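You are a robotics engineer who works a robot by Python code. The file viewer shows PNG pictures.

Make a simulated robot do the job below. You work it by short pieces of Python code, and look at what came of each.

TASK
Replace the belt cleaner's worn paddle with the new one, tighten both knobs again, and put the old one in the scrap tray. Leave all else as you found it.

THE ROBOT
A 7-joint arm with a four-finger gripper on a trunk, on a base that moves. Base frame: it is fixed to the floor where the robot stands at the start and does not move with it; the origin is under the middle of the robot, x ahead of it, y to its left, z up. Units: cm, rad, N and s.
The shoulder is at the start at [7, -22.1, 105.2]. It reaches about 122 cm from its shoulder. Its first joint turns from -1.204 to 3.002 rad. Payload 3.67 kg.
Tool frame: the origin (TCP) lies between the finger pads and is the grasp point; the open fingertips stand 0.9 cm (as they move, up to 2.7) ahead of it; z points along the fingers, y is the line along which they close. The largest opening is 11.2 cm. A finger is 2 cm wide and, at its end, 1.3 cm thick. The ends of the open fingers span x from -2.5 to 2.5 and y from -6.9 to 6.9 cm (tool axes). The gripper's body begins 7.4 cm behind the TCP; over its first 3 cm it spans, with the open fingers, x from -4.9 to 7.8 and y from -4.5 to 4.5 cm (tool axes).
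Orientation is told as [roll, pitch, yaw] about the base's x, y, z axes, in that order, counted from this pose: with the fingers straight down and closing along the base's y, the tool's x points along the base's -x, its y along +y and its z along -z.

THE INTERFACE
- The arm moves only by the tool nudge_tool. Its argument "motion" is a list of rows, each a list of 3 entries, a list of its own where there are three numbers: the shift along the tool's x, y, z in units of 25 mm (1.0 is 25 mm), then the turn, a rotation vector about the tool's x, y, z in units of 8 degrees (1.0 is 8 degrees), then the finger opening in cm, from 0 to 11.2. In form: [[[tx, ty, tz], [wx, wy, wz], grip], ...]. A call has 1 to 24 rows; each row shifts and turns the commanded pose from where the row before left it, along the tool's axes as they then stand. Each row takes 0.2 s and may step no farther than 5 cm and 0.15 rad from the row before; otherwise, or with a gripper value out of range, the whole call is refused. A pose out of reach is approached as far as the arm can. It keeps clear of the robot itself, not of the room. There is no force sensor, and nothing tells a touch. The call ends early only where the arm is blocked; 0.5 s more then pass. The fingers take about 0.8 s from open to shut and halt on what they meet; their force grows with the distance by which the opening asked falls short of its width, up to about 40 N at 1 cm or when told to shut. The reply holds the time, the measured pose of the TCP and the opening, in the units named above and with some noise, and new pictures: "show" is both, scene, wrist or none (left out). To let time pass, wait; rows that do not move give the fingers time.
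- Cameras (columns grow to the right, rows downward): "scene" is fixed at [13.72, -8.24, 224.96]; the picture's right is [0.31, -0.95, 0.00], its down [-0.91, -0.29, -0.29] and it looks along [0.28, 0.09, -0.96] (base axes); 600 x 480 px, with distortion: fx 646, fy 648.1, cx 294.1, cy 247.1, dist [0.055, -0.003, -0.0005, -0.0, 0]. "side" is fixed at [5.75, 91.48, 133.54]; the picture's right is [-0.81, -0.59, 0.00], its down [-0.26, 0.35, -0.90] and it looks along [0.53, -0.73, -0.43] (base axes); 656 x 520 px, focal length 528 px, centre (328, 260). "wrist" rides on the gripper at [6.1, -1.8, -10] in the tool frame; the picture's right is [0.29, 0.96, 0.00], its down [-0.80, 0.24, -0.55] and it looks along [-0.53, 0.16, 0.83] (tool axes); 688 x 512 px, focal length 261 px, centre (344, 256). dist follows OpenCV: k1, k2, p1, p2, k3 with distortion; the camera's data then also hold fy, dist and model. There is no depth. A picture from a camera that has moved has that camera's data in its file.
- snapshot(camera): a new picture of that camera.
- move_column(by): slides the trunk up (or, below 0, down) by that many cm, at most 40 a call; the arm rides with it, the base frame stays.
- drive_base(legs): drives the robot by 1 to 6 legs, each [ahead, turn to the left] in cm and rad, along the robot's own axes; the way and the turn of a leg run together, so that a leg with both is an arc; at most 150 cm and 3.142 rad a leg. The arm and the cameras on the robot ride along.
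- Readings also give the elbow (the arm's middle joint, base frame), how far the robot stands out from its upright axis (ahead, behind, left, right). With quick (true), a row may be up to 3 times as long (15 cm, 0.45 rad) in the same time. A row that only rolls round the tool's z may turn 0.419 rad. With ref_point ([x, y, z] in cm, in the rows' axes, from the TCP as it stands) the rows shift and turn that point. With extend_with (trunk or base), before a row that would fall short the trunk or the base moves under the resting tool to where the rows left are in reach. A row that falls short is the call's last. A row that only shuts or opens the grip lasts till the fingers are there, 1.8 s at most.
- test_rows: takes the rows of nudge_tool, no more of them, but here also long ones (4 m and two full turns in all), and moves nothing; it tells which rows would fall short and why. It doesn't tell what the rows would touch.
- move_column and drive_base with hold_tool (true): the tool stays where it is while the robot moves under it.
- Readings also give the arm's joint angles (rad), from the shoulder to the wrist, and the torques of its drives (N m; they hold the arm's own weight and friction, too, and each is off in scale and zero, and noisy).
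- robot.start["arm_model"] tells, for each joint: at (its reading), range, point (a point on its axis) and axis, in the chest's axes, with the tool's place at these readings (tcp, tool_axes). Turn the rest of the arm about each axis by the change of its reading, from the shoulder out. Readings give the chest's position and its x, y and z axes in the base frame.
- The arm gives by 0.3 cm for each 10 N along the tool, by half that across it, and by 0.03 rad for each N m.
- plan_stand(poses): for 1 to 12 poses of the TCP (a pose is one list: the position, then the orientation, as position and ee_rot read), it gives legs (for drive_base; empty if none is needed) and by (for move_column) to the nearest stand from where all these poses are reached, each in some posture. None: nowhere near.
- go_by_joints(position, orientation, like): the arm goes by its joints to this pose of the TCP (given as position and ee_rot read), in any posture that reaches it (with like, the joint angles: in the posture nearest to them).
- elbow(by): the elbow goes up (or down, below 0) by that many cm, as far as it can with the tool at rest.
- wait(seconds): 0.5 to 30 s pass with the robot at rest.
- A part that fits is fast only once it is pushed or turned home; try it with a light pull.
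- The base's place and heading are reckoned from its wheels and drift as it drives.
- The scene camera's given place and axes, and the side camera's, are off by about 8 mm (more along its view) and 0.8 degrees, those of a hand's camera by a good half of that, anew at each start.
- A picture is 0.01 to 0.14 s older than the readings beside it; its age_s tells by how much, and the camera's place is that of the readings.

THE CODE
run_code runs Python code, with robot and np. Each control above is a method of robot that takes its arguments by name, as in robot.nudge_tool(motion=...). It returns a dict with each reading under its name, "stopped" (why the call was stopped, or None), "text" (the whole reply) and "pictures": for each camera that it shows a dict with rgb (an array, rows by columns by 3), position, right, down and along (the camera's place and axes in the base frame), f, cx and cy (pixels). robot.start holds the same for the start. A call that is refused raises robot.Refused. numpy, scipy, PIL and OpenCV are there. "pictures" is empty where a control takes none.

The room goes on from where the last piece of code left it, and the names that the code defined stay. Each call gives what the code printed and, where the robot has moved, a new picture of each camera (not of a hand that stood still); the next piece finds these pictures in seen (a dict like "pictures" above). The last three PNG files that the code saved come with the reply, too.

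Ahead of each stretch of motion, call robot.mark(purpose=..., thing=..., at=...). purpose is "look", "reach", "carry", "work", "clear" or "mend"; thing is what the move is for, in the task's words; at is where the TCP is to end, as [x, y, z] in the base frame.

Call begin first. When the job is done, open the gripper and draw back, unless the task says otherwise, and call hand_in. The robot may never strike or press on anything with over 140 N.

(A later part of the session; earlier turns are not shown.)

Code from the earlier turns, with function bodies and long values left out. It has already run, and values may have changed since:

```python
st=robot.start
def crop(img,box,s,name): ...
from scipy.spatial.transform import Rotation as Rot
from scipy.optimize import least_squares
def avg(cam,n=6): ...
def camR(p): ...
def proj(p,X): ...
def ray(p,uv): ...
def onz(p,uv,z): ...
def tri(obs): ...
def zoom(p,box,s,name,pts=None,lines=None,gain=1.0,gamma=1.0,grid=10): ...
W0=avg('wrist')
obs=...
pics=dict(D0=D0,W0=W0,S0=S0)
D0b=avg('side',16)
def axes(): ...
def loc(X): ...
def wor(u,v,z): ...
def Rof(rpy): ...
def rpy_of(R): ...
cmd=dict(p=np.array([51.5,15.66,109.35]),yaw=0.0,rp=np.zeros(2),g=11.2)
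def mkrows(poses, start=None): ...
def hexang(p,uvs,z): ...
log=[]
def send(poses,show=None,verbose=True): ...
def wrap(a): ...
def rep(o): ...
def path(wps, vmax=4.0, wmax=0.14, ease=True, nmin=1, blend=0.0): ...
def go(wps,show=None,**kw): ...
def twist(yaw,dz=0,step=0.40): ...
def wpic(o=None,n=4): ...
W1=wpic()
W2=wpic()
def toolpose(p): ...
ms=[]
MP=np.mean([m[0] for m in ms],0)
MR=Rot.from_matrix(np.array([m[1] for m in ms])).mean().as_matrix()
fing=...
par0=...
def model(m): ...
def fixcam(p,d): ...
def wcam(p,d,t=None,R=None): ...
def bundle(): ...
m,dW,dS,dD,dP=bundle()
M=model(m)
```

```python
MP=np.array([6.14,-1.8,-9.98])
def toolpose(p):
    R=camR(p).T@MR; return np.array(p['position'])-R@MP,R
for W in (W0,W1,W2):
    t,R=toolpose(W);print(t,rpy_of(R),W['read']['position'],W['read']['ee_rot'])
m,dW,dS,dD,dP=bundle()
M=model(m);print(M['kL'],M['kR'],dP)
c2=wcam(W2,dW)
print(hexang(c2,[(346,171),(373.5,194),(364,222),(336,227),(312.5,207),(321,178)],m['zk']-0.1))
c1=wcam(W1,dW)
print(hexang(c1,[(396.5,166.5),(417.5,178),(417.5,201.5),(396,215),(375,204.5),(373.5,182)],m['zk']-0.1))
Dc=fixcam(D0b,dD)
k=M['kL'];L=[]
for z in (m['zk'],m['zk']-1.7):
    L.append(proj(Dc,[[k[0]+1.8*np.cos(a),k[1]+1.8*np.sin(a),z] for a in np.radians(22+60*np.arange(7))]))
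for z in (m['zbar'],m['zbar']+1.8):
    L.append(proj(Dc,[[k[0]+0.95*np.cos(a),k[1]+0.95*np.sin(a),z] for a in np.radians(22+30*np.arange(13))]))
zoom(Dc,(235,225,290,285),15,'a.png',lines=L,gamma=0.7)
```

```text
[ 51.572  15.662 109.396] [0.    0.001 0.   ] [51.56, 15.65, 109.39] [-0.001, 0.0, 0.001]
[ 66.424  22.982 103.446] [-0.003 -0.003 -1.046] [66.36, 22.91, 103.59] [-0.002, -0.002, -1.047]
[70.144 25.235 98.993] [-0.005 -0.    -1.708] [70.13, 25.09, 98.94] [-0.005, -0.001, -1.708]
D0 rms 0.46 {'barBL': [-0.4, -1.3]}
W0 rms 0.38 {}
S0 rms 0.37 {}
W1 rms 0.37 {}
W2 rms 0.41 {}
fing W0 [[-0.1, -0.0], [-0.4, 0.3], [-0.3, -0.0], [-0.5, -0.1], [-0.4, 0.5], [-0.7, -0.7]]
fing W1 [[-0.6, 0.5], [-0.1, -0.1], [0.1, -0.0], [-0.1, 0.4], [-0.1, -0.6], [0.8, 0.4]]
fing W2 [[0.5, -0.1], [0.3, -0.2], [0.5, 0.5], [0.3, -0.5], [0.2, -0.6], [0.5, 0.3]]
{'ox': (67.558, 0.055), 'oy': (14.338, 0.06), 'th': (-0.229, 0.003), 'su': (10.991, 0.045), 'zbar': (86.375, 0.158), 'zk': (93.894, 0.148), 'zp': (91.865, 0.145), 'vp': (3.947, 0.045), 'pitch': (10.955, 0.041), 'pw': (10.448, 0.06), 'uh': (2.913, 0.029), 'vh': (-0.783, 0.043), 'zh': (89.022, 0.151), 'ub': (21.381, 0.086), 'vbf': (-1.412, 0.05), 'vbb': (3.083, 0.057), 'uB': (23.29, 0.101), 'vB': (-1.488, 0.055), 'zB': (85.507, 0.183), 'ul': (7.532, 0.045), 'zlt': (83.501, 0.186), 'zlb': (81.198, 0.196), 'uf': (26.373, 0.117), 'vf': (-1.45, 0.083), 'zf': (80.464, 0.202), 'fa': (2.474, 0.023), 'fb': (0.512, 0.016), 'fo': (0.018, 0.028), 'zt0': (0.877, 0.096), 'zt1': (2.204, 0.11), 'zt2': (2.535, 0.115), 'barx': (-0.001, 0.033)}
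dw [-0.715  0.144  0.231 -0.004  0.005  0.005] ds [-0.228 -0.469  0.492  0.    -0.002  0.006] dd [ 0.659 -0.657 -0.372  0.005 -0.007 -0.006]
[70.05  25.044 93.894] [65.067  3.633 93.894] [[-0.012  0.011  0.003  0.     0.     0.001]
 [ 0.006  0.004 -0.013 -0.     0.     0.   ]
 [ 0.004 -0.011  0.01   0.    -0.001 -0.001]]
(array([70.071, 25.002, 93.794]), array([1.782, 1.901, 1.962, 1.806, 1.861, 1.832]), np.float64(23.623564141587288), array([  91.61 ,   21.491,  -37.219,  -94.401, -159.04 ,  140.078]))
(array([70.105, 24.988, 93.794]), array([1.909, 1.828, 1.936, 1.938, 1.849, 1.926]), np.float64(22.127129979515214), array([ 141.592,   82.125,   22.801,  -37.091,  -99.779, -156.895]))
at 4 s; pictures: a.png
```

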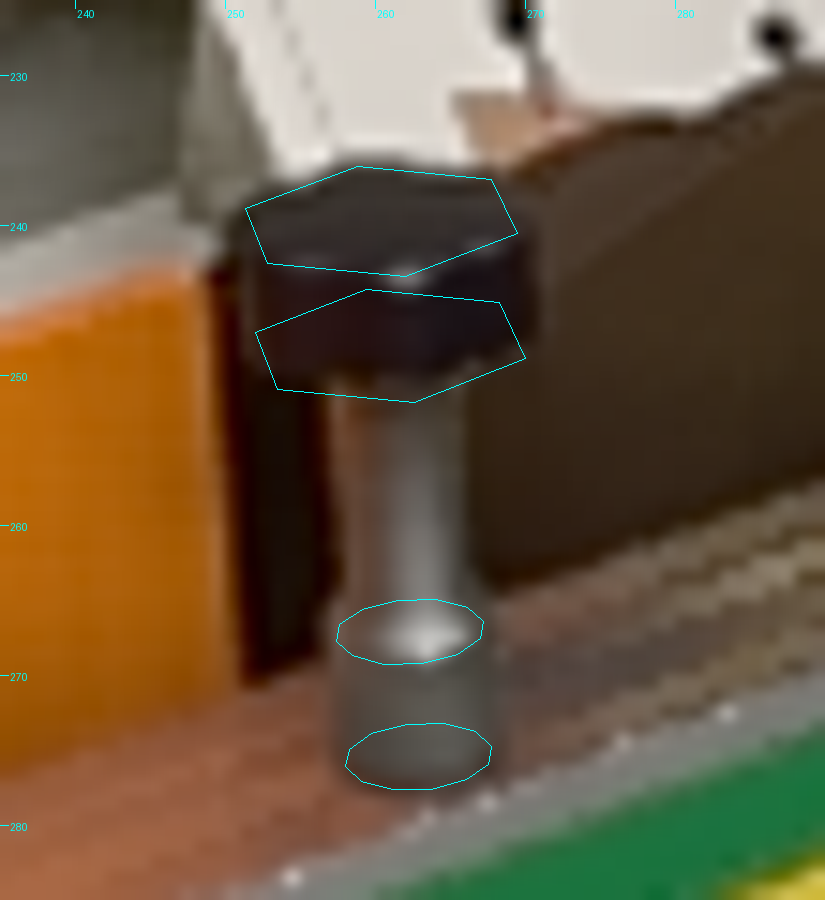

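```python
TH=m['th'];O=np.array([m['ox'],m['oy'],0])
def true(p=None):
    p=p or robot.snapshot(camera='wrist')['pictures']['wrist']
    t,R=toolpose(p);e=rpy_of(R)
    print('   true',t.round(2),'err',(t-cmd['p']).round(2),'rot err',wrap(e-[*cmd['rp'],cmd['yaw']]).round(4));return t,e
def hold(n=1,g=None): return [(cmd['p'],cmd['yaw'],cmd['rp'],cmd['g'] if g is None else g)]*n
KL=np.array([70.03,24.99]);ZK=94.95;Y0=np.radians(-97.5)
robot.mark(purpose='reach',thing='left knob',at=[*KL,ZK])
o=go([dict(p=[*KL,ZK],yaw=Y0,g=4.8)],vmax=1.8);true()
W3=wpic()
o=send(hold(1,0));true()
W4=wpic()
zoom(W3,(250,135,470,345),4,'a.png',gamma=0.55,grid=10)
zoom(W4,(250,135,470,345),4,'b.png',gamma=0.55,grid=10)
zoom(avg('side',4),(215,170,315,290),8,'c.png',gamma=0.7)
```

```text
t 5.7 pos [70.1, 25.0, 94.77] err [ 0.07  0.01 -0.18] rot err [ 0.004  0.003 -0.005] g 4.81 
   q [2.426, -0.276, 0.672, 1.456, -0.302, -0.981, 2.557] tau [34.32, 23.48, 4.14, -17.75, -0.05, 0.41, 0.12]
   true [70.15 25.14 94.86] err [ 0.12  0.15 -0.09] rot err [ 0.002  0.006 -0.004]
t 6.6 pos [70.08, 24.99, 94.93] err [ 0.05  0.   -0.02] rot err [0.002 0.002 0.004] g 3.78 
   q [2.426, -0.274, 0.674, 1.454, -0.302, -0.984, 2.55] tau [34.6, 23.48, 2.07, -20.62, -0.39, 1.12, 0.15]
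   true [70.14 25.22 94.81] err [ 0.11  0.23 -0.14] rot err [-0.     0.005  0.002]
at 7 s; pictures: scene, wrist, side, a.png, b.png, c.png
```

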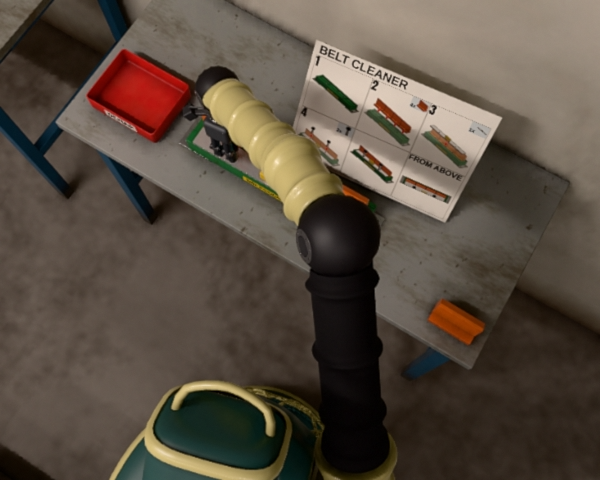

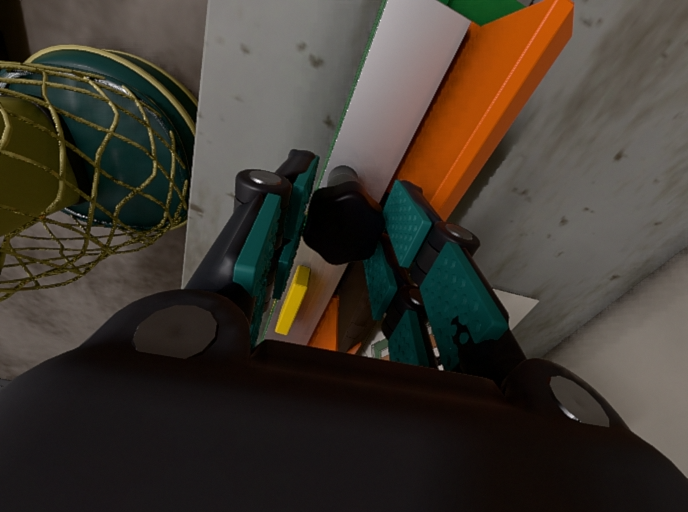

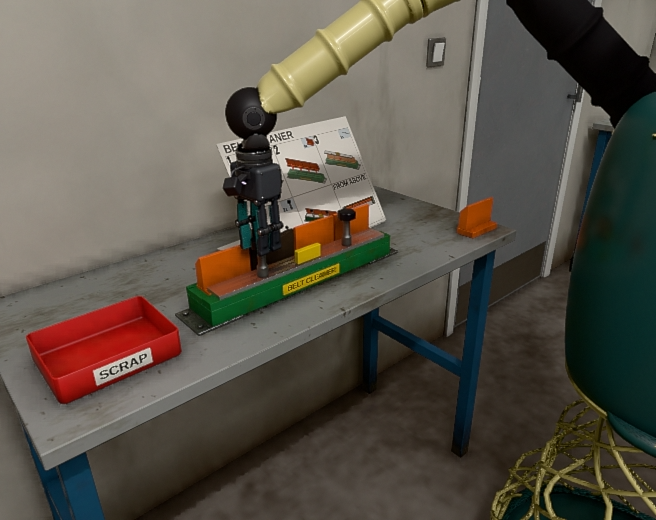

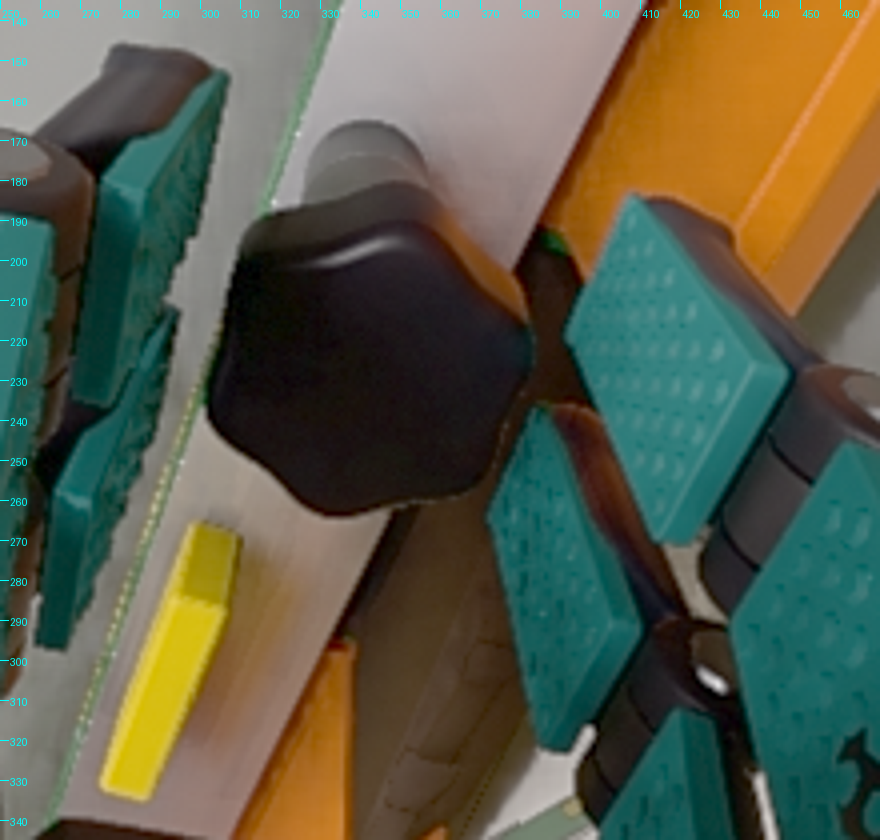

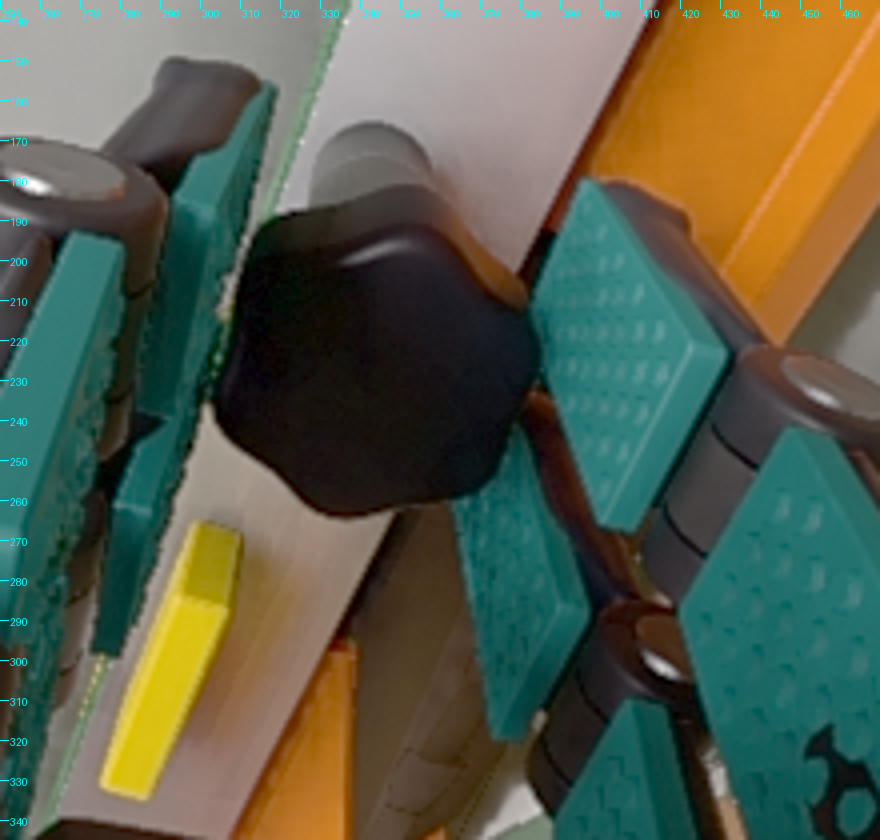

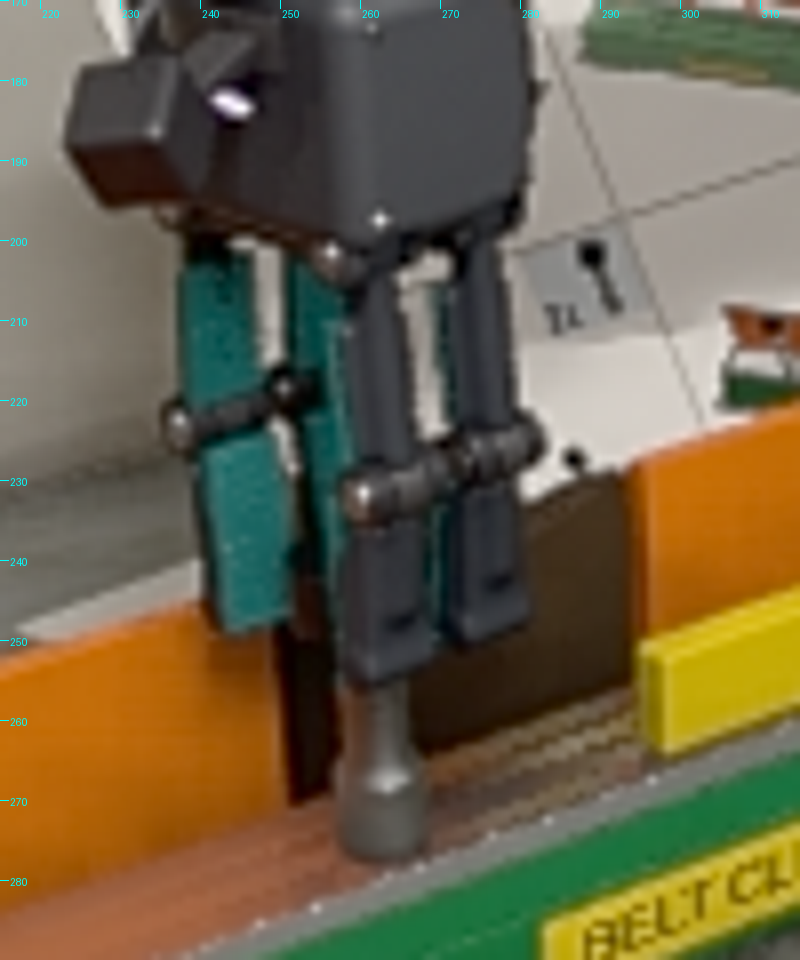

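```python
def tcam(p): return wcam(p,dW,np.zeros(3),np.eye(3))
def knobfit(p,show=None,guess=None,box=None):
    pass
for W,v in ((W3,[(350,193.5),(382.7,221.5),(367.5,257),(333.5,263),(302.5,236.5),(311.5,201.5)]),(W4,[(351.5,194.3),(384.5,222),(369.5,257),(335,263.5),(304.5,237),(313,202)])):
    c=wcam(W,dW);h=hexang(c,v,93.8);t,R=toolpose(W);print(h[0],h[1],h[2],'tool',R.T@(h[0]-t))
```

```text
[70.05  25.083 93.8  ] [1.815 1.939 1.968 1.887 1.866 1.924] 22.35336776639128 tool [-0.074 -0.098  1.058]
[70.114 25.173 93.8  ] [1.793 1.934 1.954 1.888 1.847 1.926] 22.991795392001453 tool [-0.05  -0.022  1.011]
at 7 s; pictures: none, as the robot has not moved
```

```python
robot.mark(purpose='work',thing='left knob',at=[*KL,ZK])
o=send(twist(Y0+0.5,step=0.2));true()
W5=wpic()
zoom(W5,(250,135,470,345),4,'a.png',gamma=0.55,grid=10)
```

```text
t 7.8 pos [70.05, 24.99, 94.94] err [ 0.02  0.   -0.01] rot err [ 0.001  0.001 -0.001] g 3.78 
   q [2.367, -0.208, 0.766, 1.456, -0.461, -1.021, 2.159] tau [35.57, 19.88, 4.69, -17.64, -0.44, 0.15, 0.23]
   true [70.11 25.1  94.86] err [ 0.08  0.11 -0.09] rot err [-0.001  0.001  0.001]
at 8 s; pictures: scene, wrist, side, a.png
```

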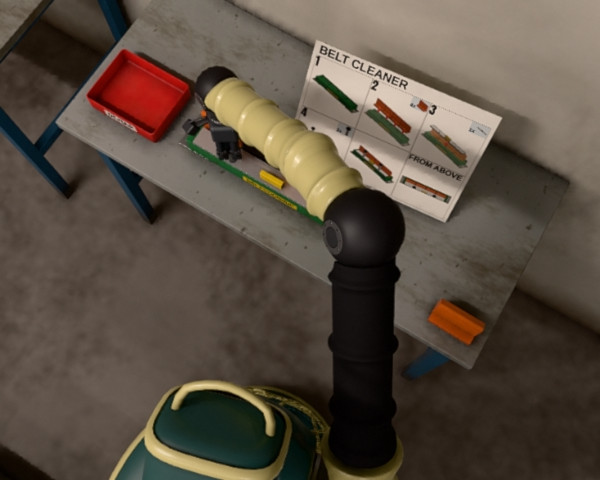

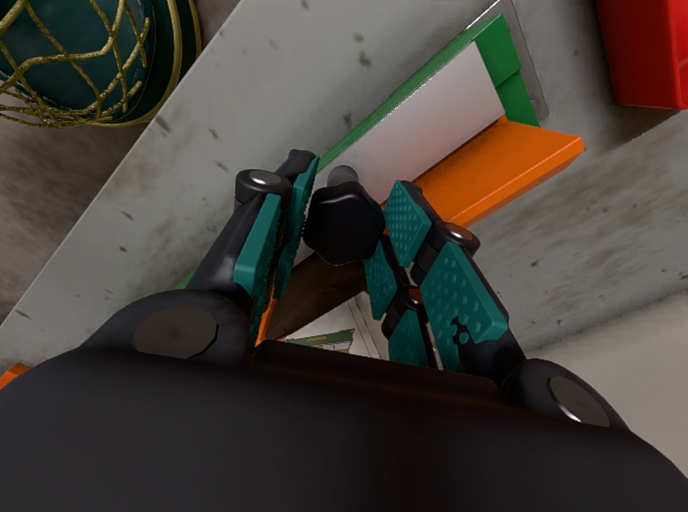

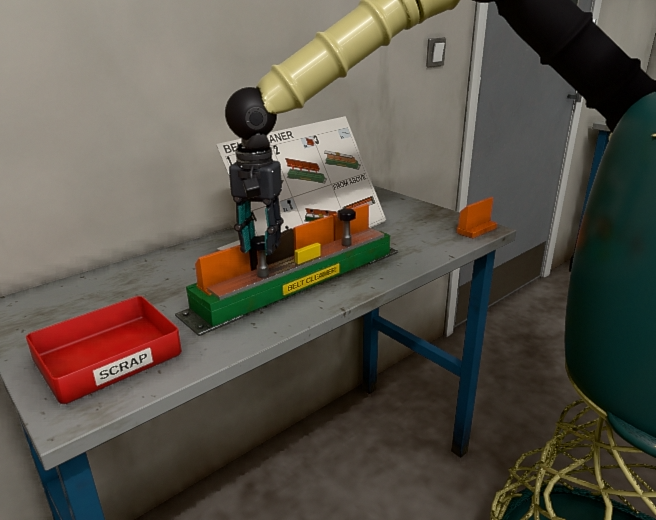

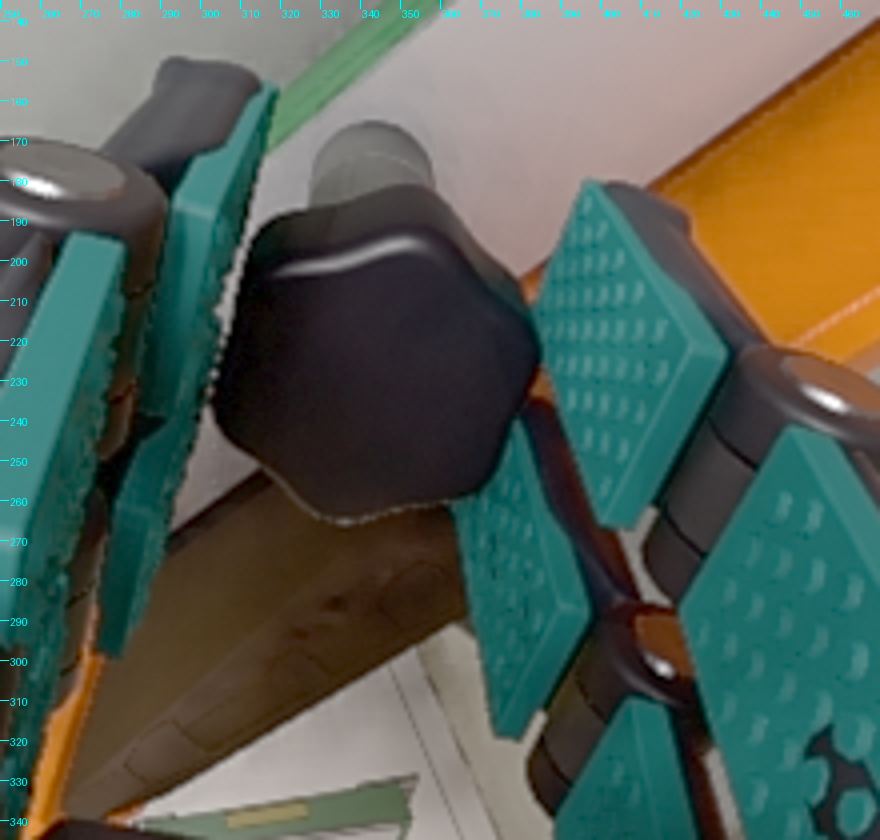

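```python
o=send(twist(Y0+2.7));true()
W6=wpic()
zoom(W6,(250,135,470,345),4,'a.png',gamma=0.55,grid=10)
zoom(avg('side',4),(215,200,315,290),8,'c.png',gamma=0.7)
```

```text
t 9.5 pos [69.95, 25.0, 94.98] err [-0.08  0.01  0.03] rot err [-0.003 -0.001  0.002] g 3.78 
   q [2.1, -0.016, 1.134, 1.459, -0.965, -1.251, 0.255] tau [38.6, 13.58, 10.96, -13.0, -0.29, 0.73, 0.11]
   true [70.07 25.   94.91] err [ 0.04  0.01 -0.04] rot err [-0.004  0.    -0.   ]
at 9 s; pictures: scene, wrist, side, a.png, c.png
```

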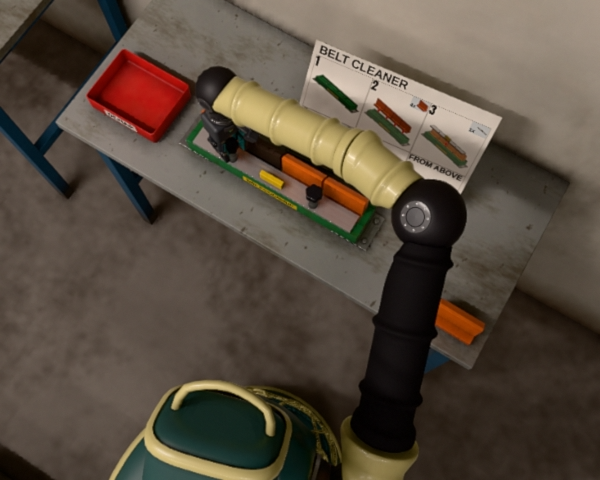

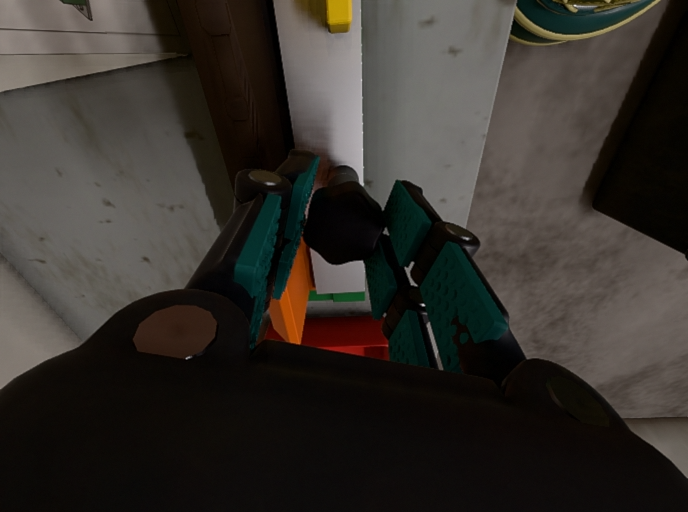

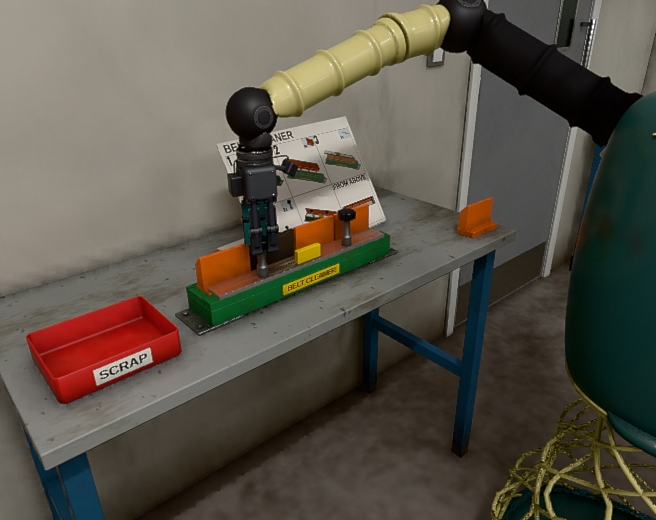

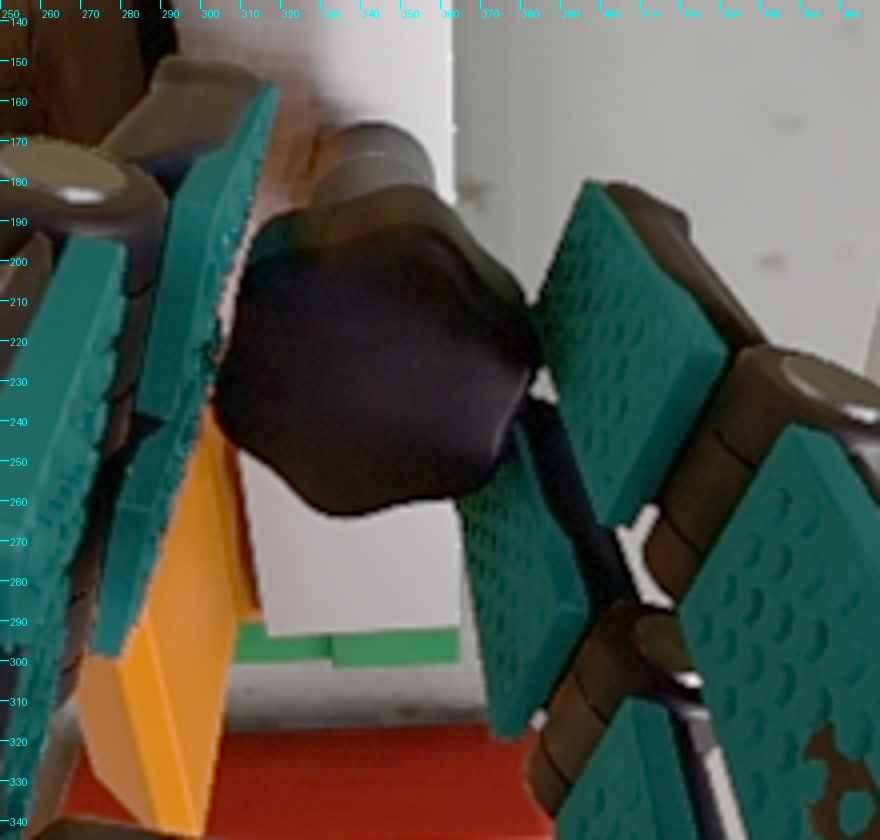

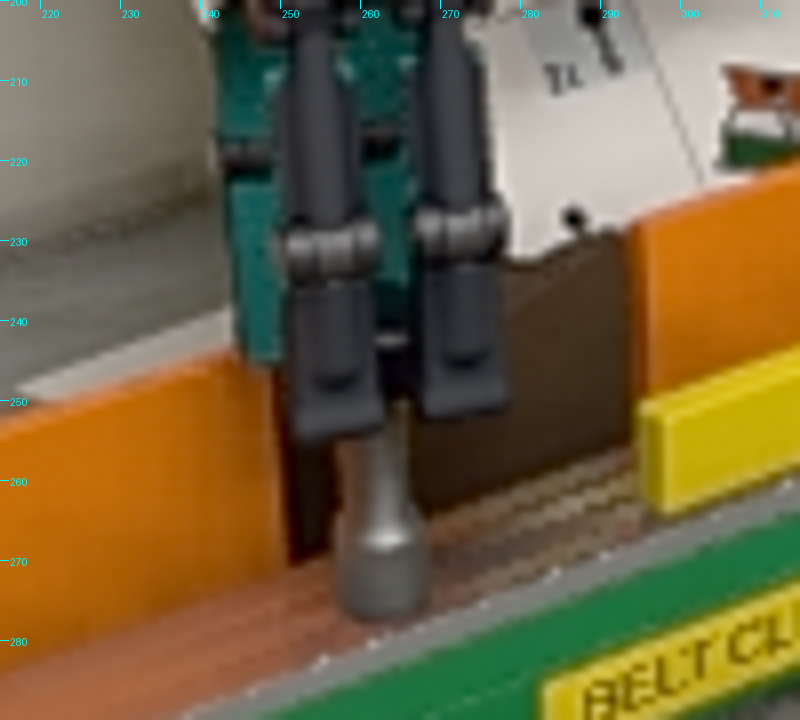

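```python
print(log[-1][1]['elbow'])
try:
    o=send(twist(Y0+5.6,dz=0.4))
except robot.Refused as e:
    print('refused',e)
    ps=twist(Y0+5.6);ps=[(cmd['p']+[0,0,0.4],cmd['yaw'],cmd['rp'],cmd['g'])]+[(p+[0,0,0.4],y,rp,g) for p,y,rp,g in ps]
    o=send(ps)
true();print(o['elbow'])
W7=wpic()
zoom(W7,(250,135,470,345),4,'a.png',gamma=0.55,grid=10)
zoom(avg('side',4),(215,200,315,290),8,'c.png',gamma=0.7)
```

```text
[52.62, -17.88, 129.96]
t 11.7 pos [70.04, 25.01, 94.95] err [ 0.01  0.02 -0.4 ] rot err [-0.002  0.002  0.003] g 3.78 
   q [1.855, 0.056, 1.454, 1.457, -1.279, -1.501, -2.525] tau [46.83, 5.21, 16.5, -7.94, -0.29, 0.57, 0.12]
   true [70.24 25.2  94.99] err [ 0.21  0.21 -0.36] rot err [-0.003  0.006  0.001]
[57.32, -21.69, 119.54]
at 12 s; pictures: scene, wrist, side, a.png, c.png
```

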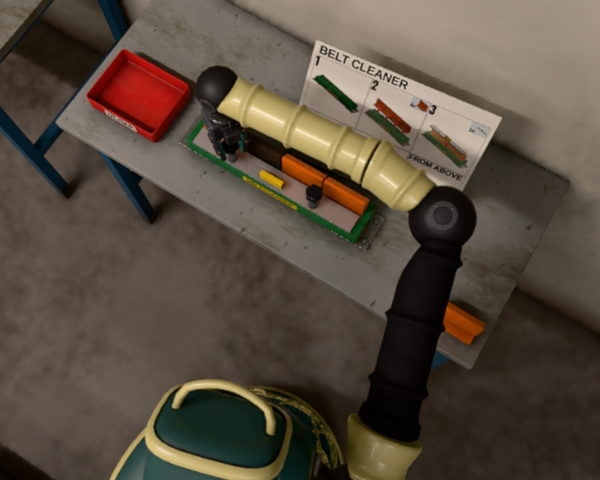

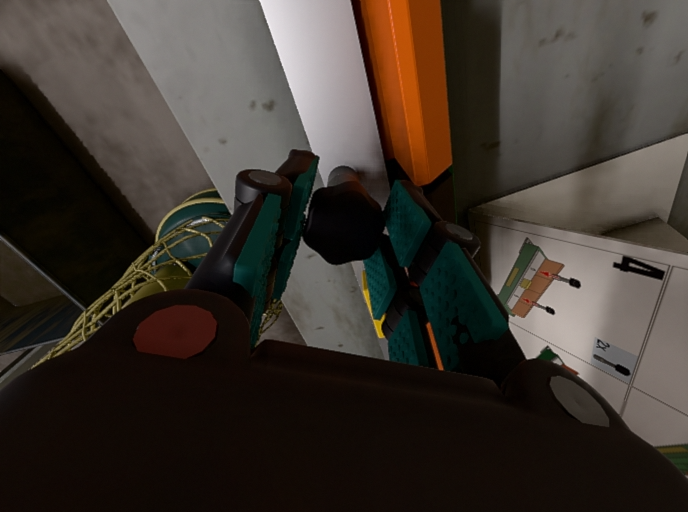

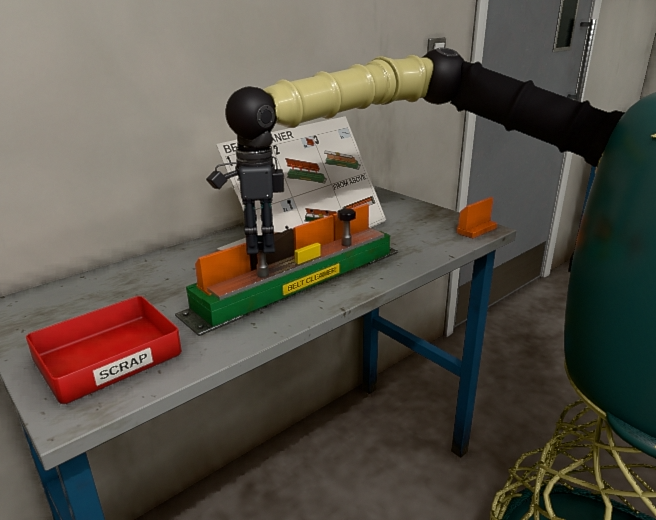

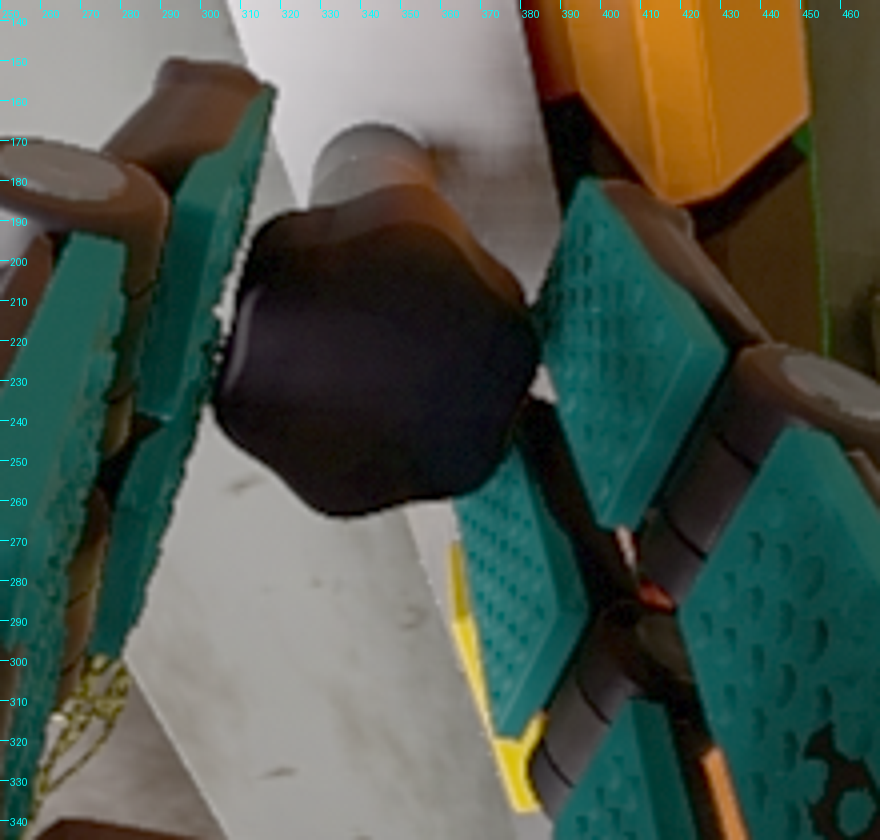

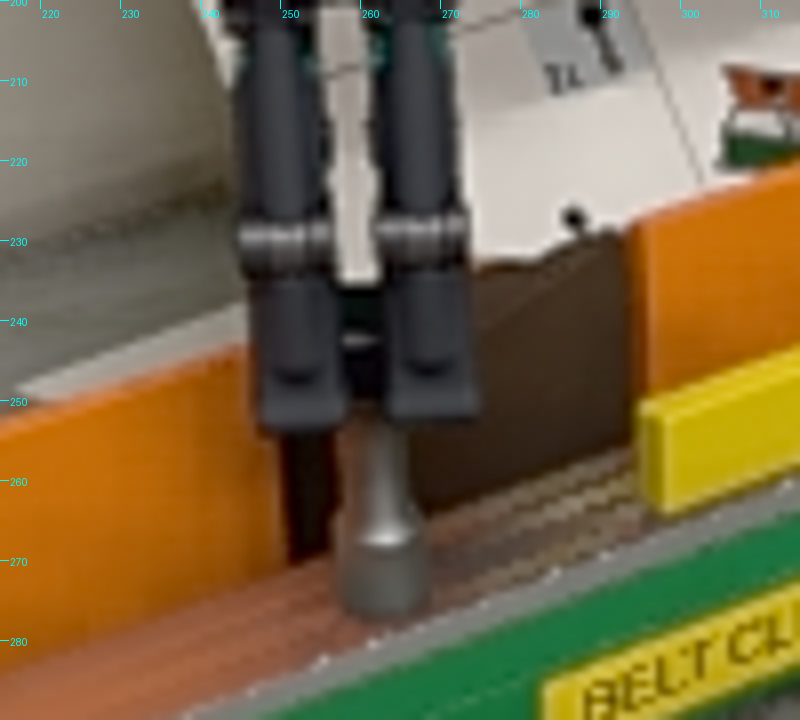

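```python
turned={'L':5.6}
def seq(*fs):
    # chain pose lists that are each built from the end of the one before
    keep=dict(cmd);out=[]
    for f in fs:
        ps=f();out+=ps;q,y,rp,g=ps[-1];cmd.update(p=np.array(q,float),yaw=y,rp=np.array(rp,float),g=g)
    cmd.update(keep);return out
def at(z=None,g=None,n=1):
    p=cmd['p'].copy()
    if z is not None:p[2]=z
    return [(p,cmd['yaw'],cmd['rp'],cmd['g'] if g is None else g)]*n
FL=np.radians(60)
o=send(seq(lambda:at(z=95.1),lambda:at(g=5.0),lambda:twist(cmd['yaw']-5*FL),lambda:at(g=0)));true()
ya=cmd['yaw']
o=send(twist(Y0+5.6,dz=0.45));true();turned['L']+=cmd['yaw']-ya;print(turned,o['elbow'])
W8=wpic()
zoom(W8,(250,135,470,345),4,'a.png',gamma=0.55,grid=10)
zoom(avg('side',4),(215,200,315,290),8,'c.png',gamma=0.7)
```

```text
t 16.5 pos [70.05, 25.11, 95.14] err [0.02 0.12 0.04] rot err [ 0.002 -0.003 -0.003] g 3.84 
   q [2.375, -0.213, 0.761, 1.452, -0.449, -1.026, 2.29] tau [33.86, 22.22, 4.86, -17.46, -0.23, 0.37, -0.03]
   true [69.94 25.15 95.19] err [-0.09  0.16  0.09] rot err [-0.    -0.002 -0.003]
t 19.9 pos [70.07, 24.91, 95.3] err [ 0.04 -0.08 -0.25] rot err [-0.001  0.004 -0.002] g 3.84 
   q [1.855, 0.058, 1.459, 1.456, -1.278, -1.508, -2.524] tau [43.39, 9.12, 14.1, -7.4, -0.1, -0.54, 0.23]
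   true [70.11 25.18 95.15] err [ 0.08  0.19 -0.4 ] rot err [-0.     0.004  0.001]
{'L': np.float64(10.835987755982988)} [57.21, -21.84, 119.36]
at 20 s; pictures: scene, wrist, side, a.png, c.png
```

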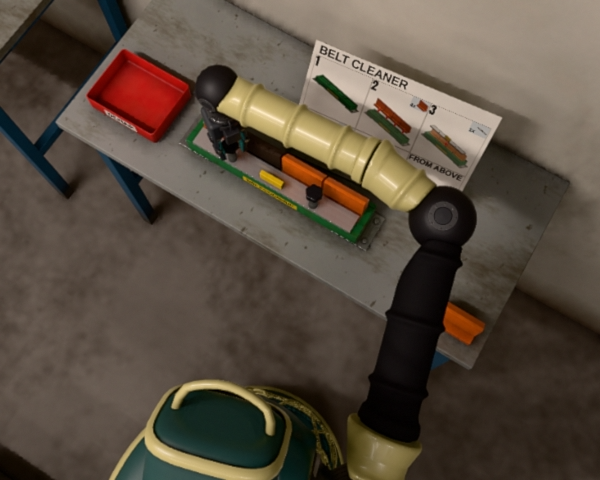

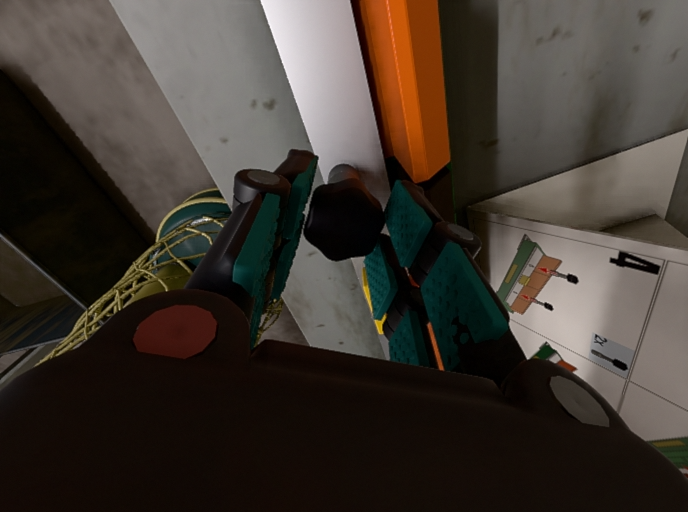

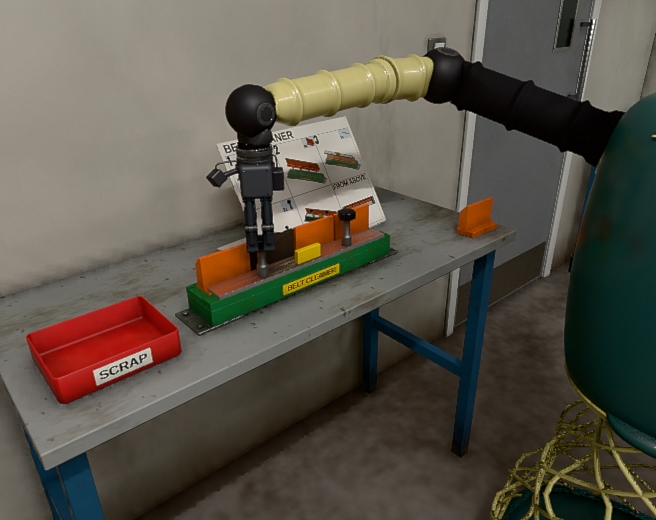

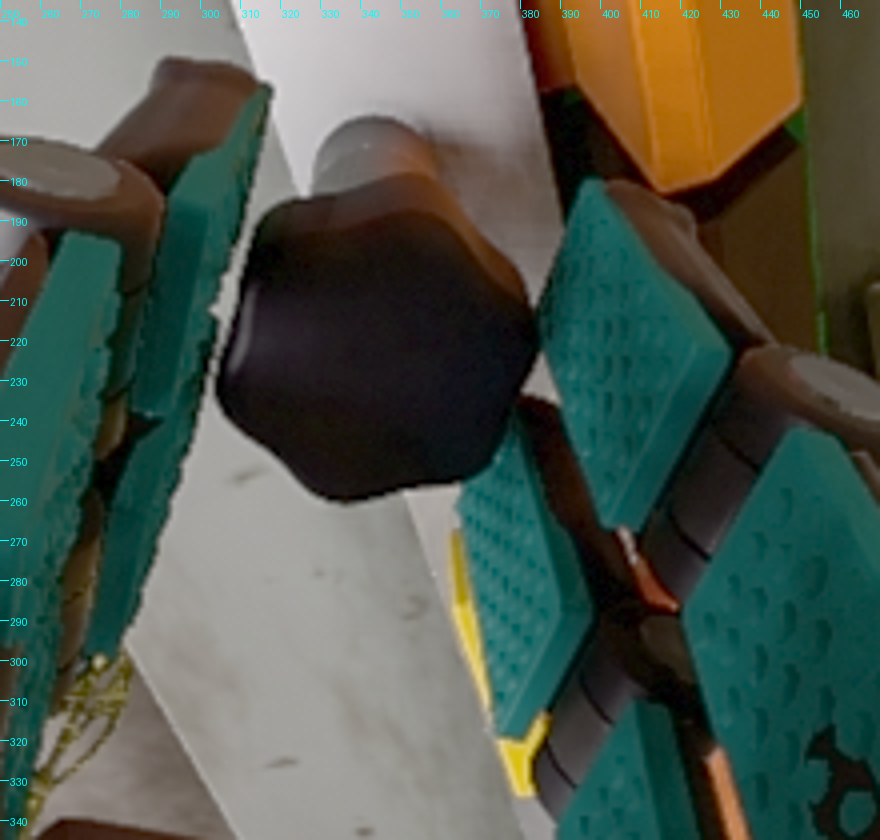

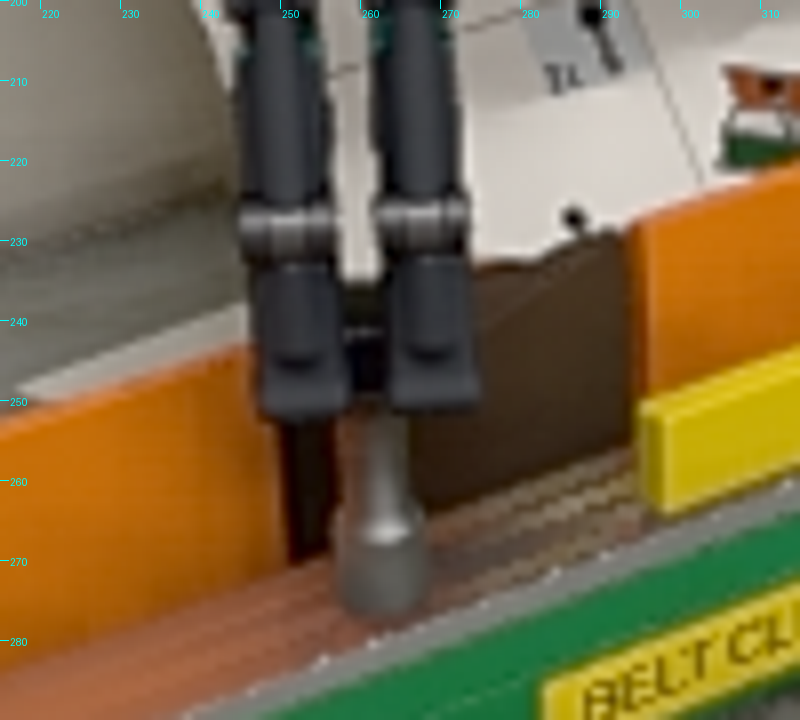

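```python
def collar(D,box):
    x0,y0,x1,y1=box;a=D['rgb'][y0:y1,x0:x1].mean(2);w=np.clip(a-np.percentile(a,80),0,None)**2
    return (w.sum(1)@(np.arange(y0,y1)+.5))/w.sum()
print(collar(D0b,(259,262,268,272)),collar(avg('side',4),(259,261,268,271)))
o=send(seq(lambda:at(z=95.2),lambda:at(g=5.0),lambda:twist(cmd['yaw']-5*FL),lambda:at(g=0)));true()
ya=cmd['yaw']
o=send(twist(Y0+5.6,dz=0.45));true();turned['L']+=cmd['yaw']-ya;print(turned,o['elbow'])
W8=wpic();Dn=avg('side',4);print(collar(Dn,(259,260,268,270)))
zoom(W8,(250,135,470,345),4,'a.png',gamma=0.55,grid=10)
zoom(Dn,(215,200,315,290),8,'c.png',gamma=0.7)
```

```text
267.57320943852056 266.4406258397816
t 24.7 pos [70.08, 24.92, 95.27] err [ 0.05 -0.07  0.07] rot err [-0.003  0.004 -0.004] g 3.84 
   q [2.367, -0.204, 0.77, 1.452, -0.457, -1.03, 2.297] tau [35.07, 19.65, 5.52, -17.4, -0.22, 0.56, 0.15]
   true [70.14 25.08 95.28] err [0.11 0.09 0.08] rot err [-0.005  0.003 -0.005]
t 28.1 pos [69.95, 25.01, 95.34] err [-0.08  0.02 -0.31] rot err [-0.004  0.003 -0.001] g 3.84 
   q [1.845, 0.058, 1.47, 1.456, -1.288, -1.515, -2.522] tau [43.73, 7.73, 14.11, -8.49, -0.53, -0.28, 0.02]
   true [70.13 25.12 95.39] err [ 0.1   0.13 -0.26] rot err [-0.005  0.004 -0.002]
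{'L': np.float64(16.071975511965974)} [57.13, -21.42, 118.93]
266.09939402908117
at 28 s; pictures: scene, wrist, side, a.png, c.png
```

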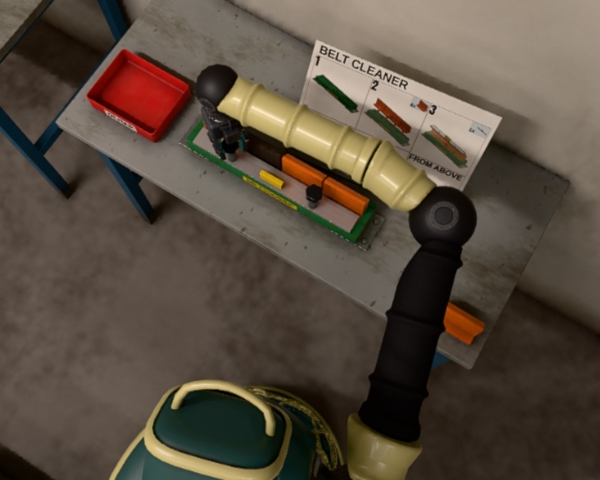

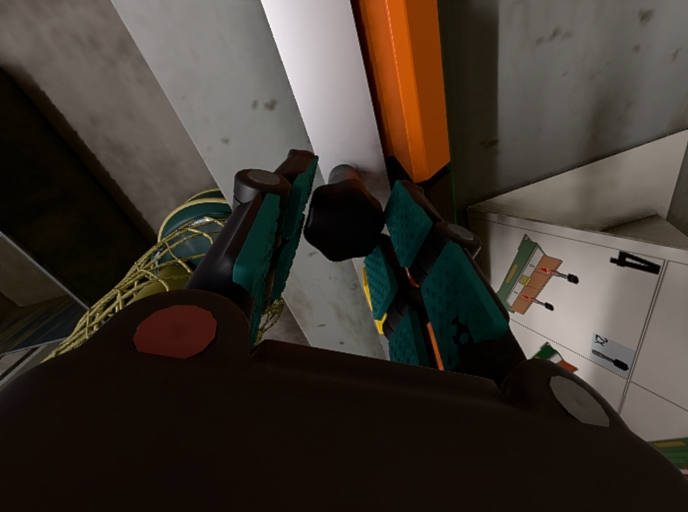

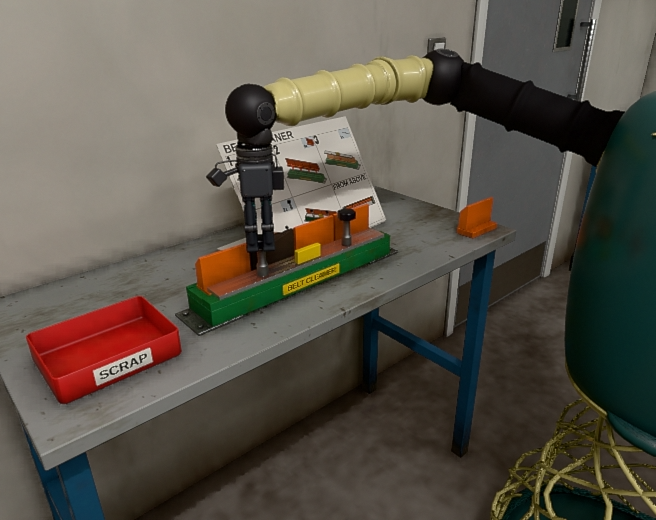

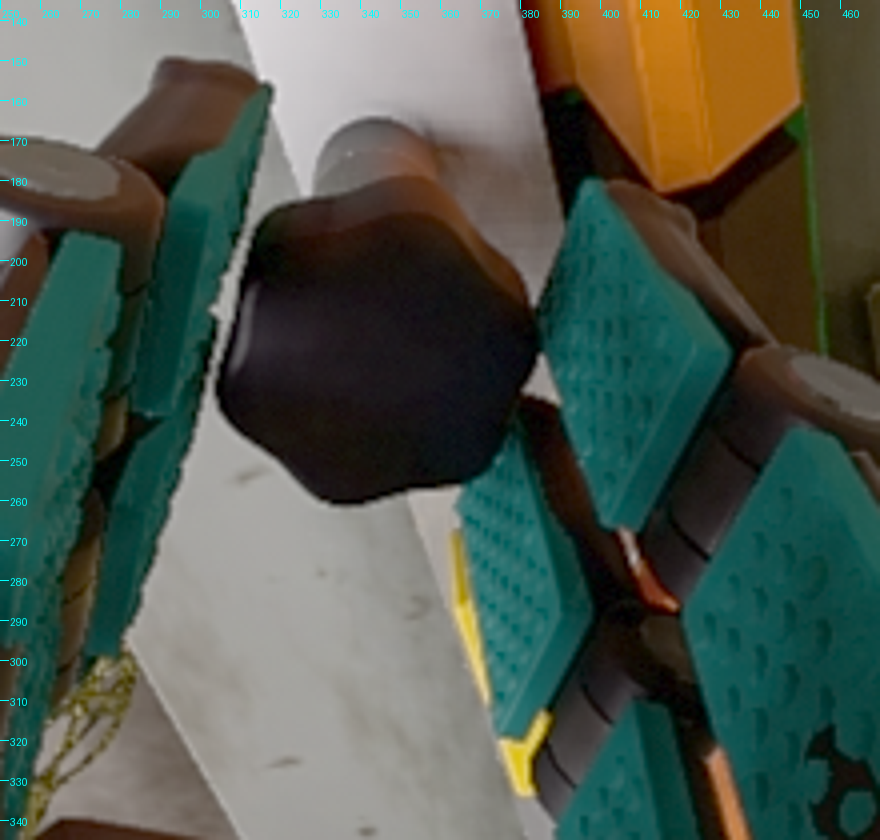

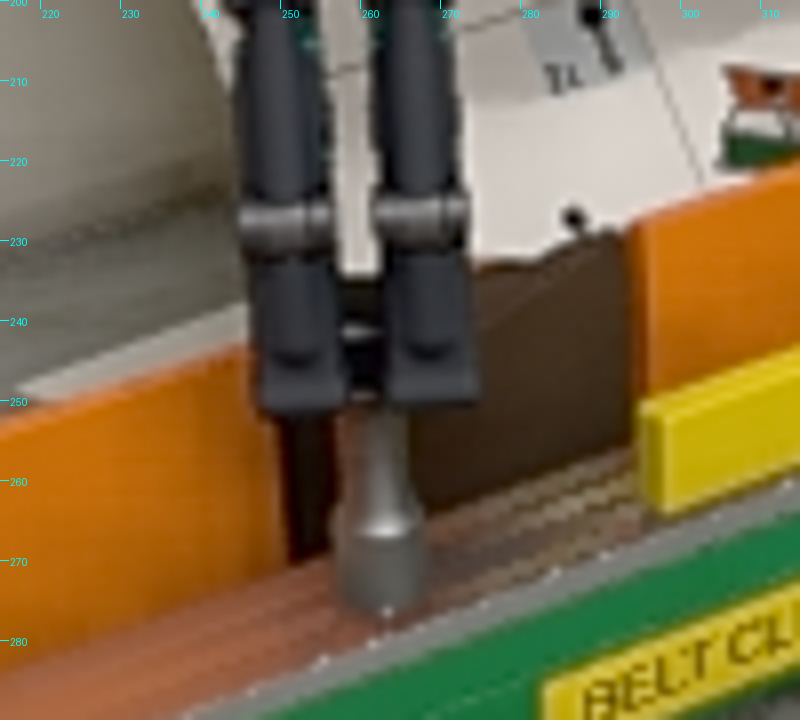

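```python
zoom(W8,(480,220,670,400),5.5,'b.png',gamma=0.6,grid=10)
o=send(seq(lambda:at(z=95.25),lambda:at(g=5.0),lambda:twist(cmd['yaw']-5*FL),lambda:at(g=0)));true()
ya=cmd['yaw']
o=send(twist(Y0+5.6,dz=0.55));true();turned['L']+=cmd['yaw']-ya;print(turned,o['elbow'])
W9=wpic();Dn=avg('side',4);print(collar(Dn,(259,259,268,270)))
zoom(W9,(250,135,470,345),4,'a.png',gamma=0.55,grid=10)
zoom(Dn,(215,200,315,290),8,'c.png',gamma=0.7)
```

```text
t 32.6 pos [70.13, 25.06, 95.26] err [0.1  0.07 0.01] rot err [-0.003 -0.001 -0.004] g 3.77 
   q [2.36, -0.195, 0.782, 1.45, -0.48, -1.037, 2.313] tau [35.11, 19.55, 6.19, -19.53, -0.25, 1.25, 0.05]
   true [70.18 25.06 95.25] err [ 0.15  0.07 -0.  ] rot err [-0.001  0.    -0.006]
t 36.0 pos [70.03, 24.98, 95.35] err [ 0.   -0.01 -0.45] rot err [-0.003  0.004  0.003] g 3.77 
   q [1.84, 0.059, 1.475, 1.456, -1.297, -1.52, -2.522] tau [47.21, 11.02, 17.3, -11.35, -0.61, -0.03, 0.19]
   true [70.05 25.13 95.32] err [ 0.02  0.14 -0.48] rot err [-0.002  0.006  0.002]
{'L': np.float64(21.307963267948963)} [57.48, -21.74, 118.86]
265.52352966351305
at 36 s; pictures: scene, wrist, side, b.png, a.png, c.png
```

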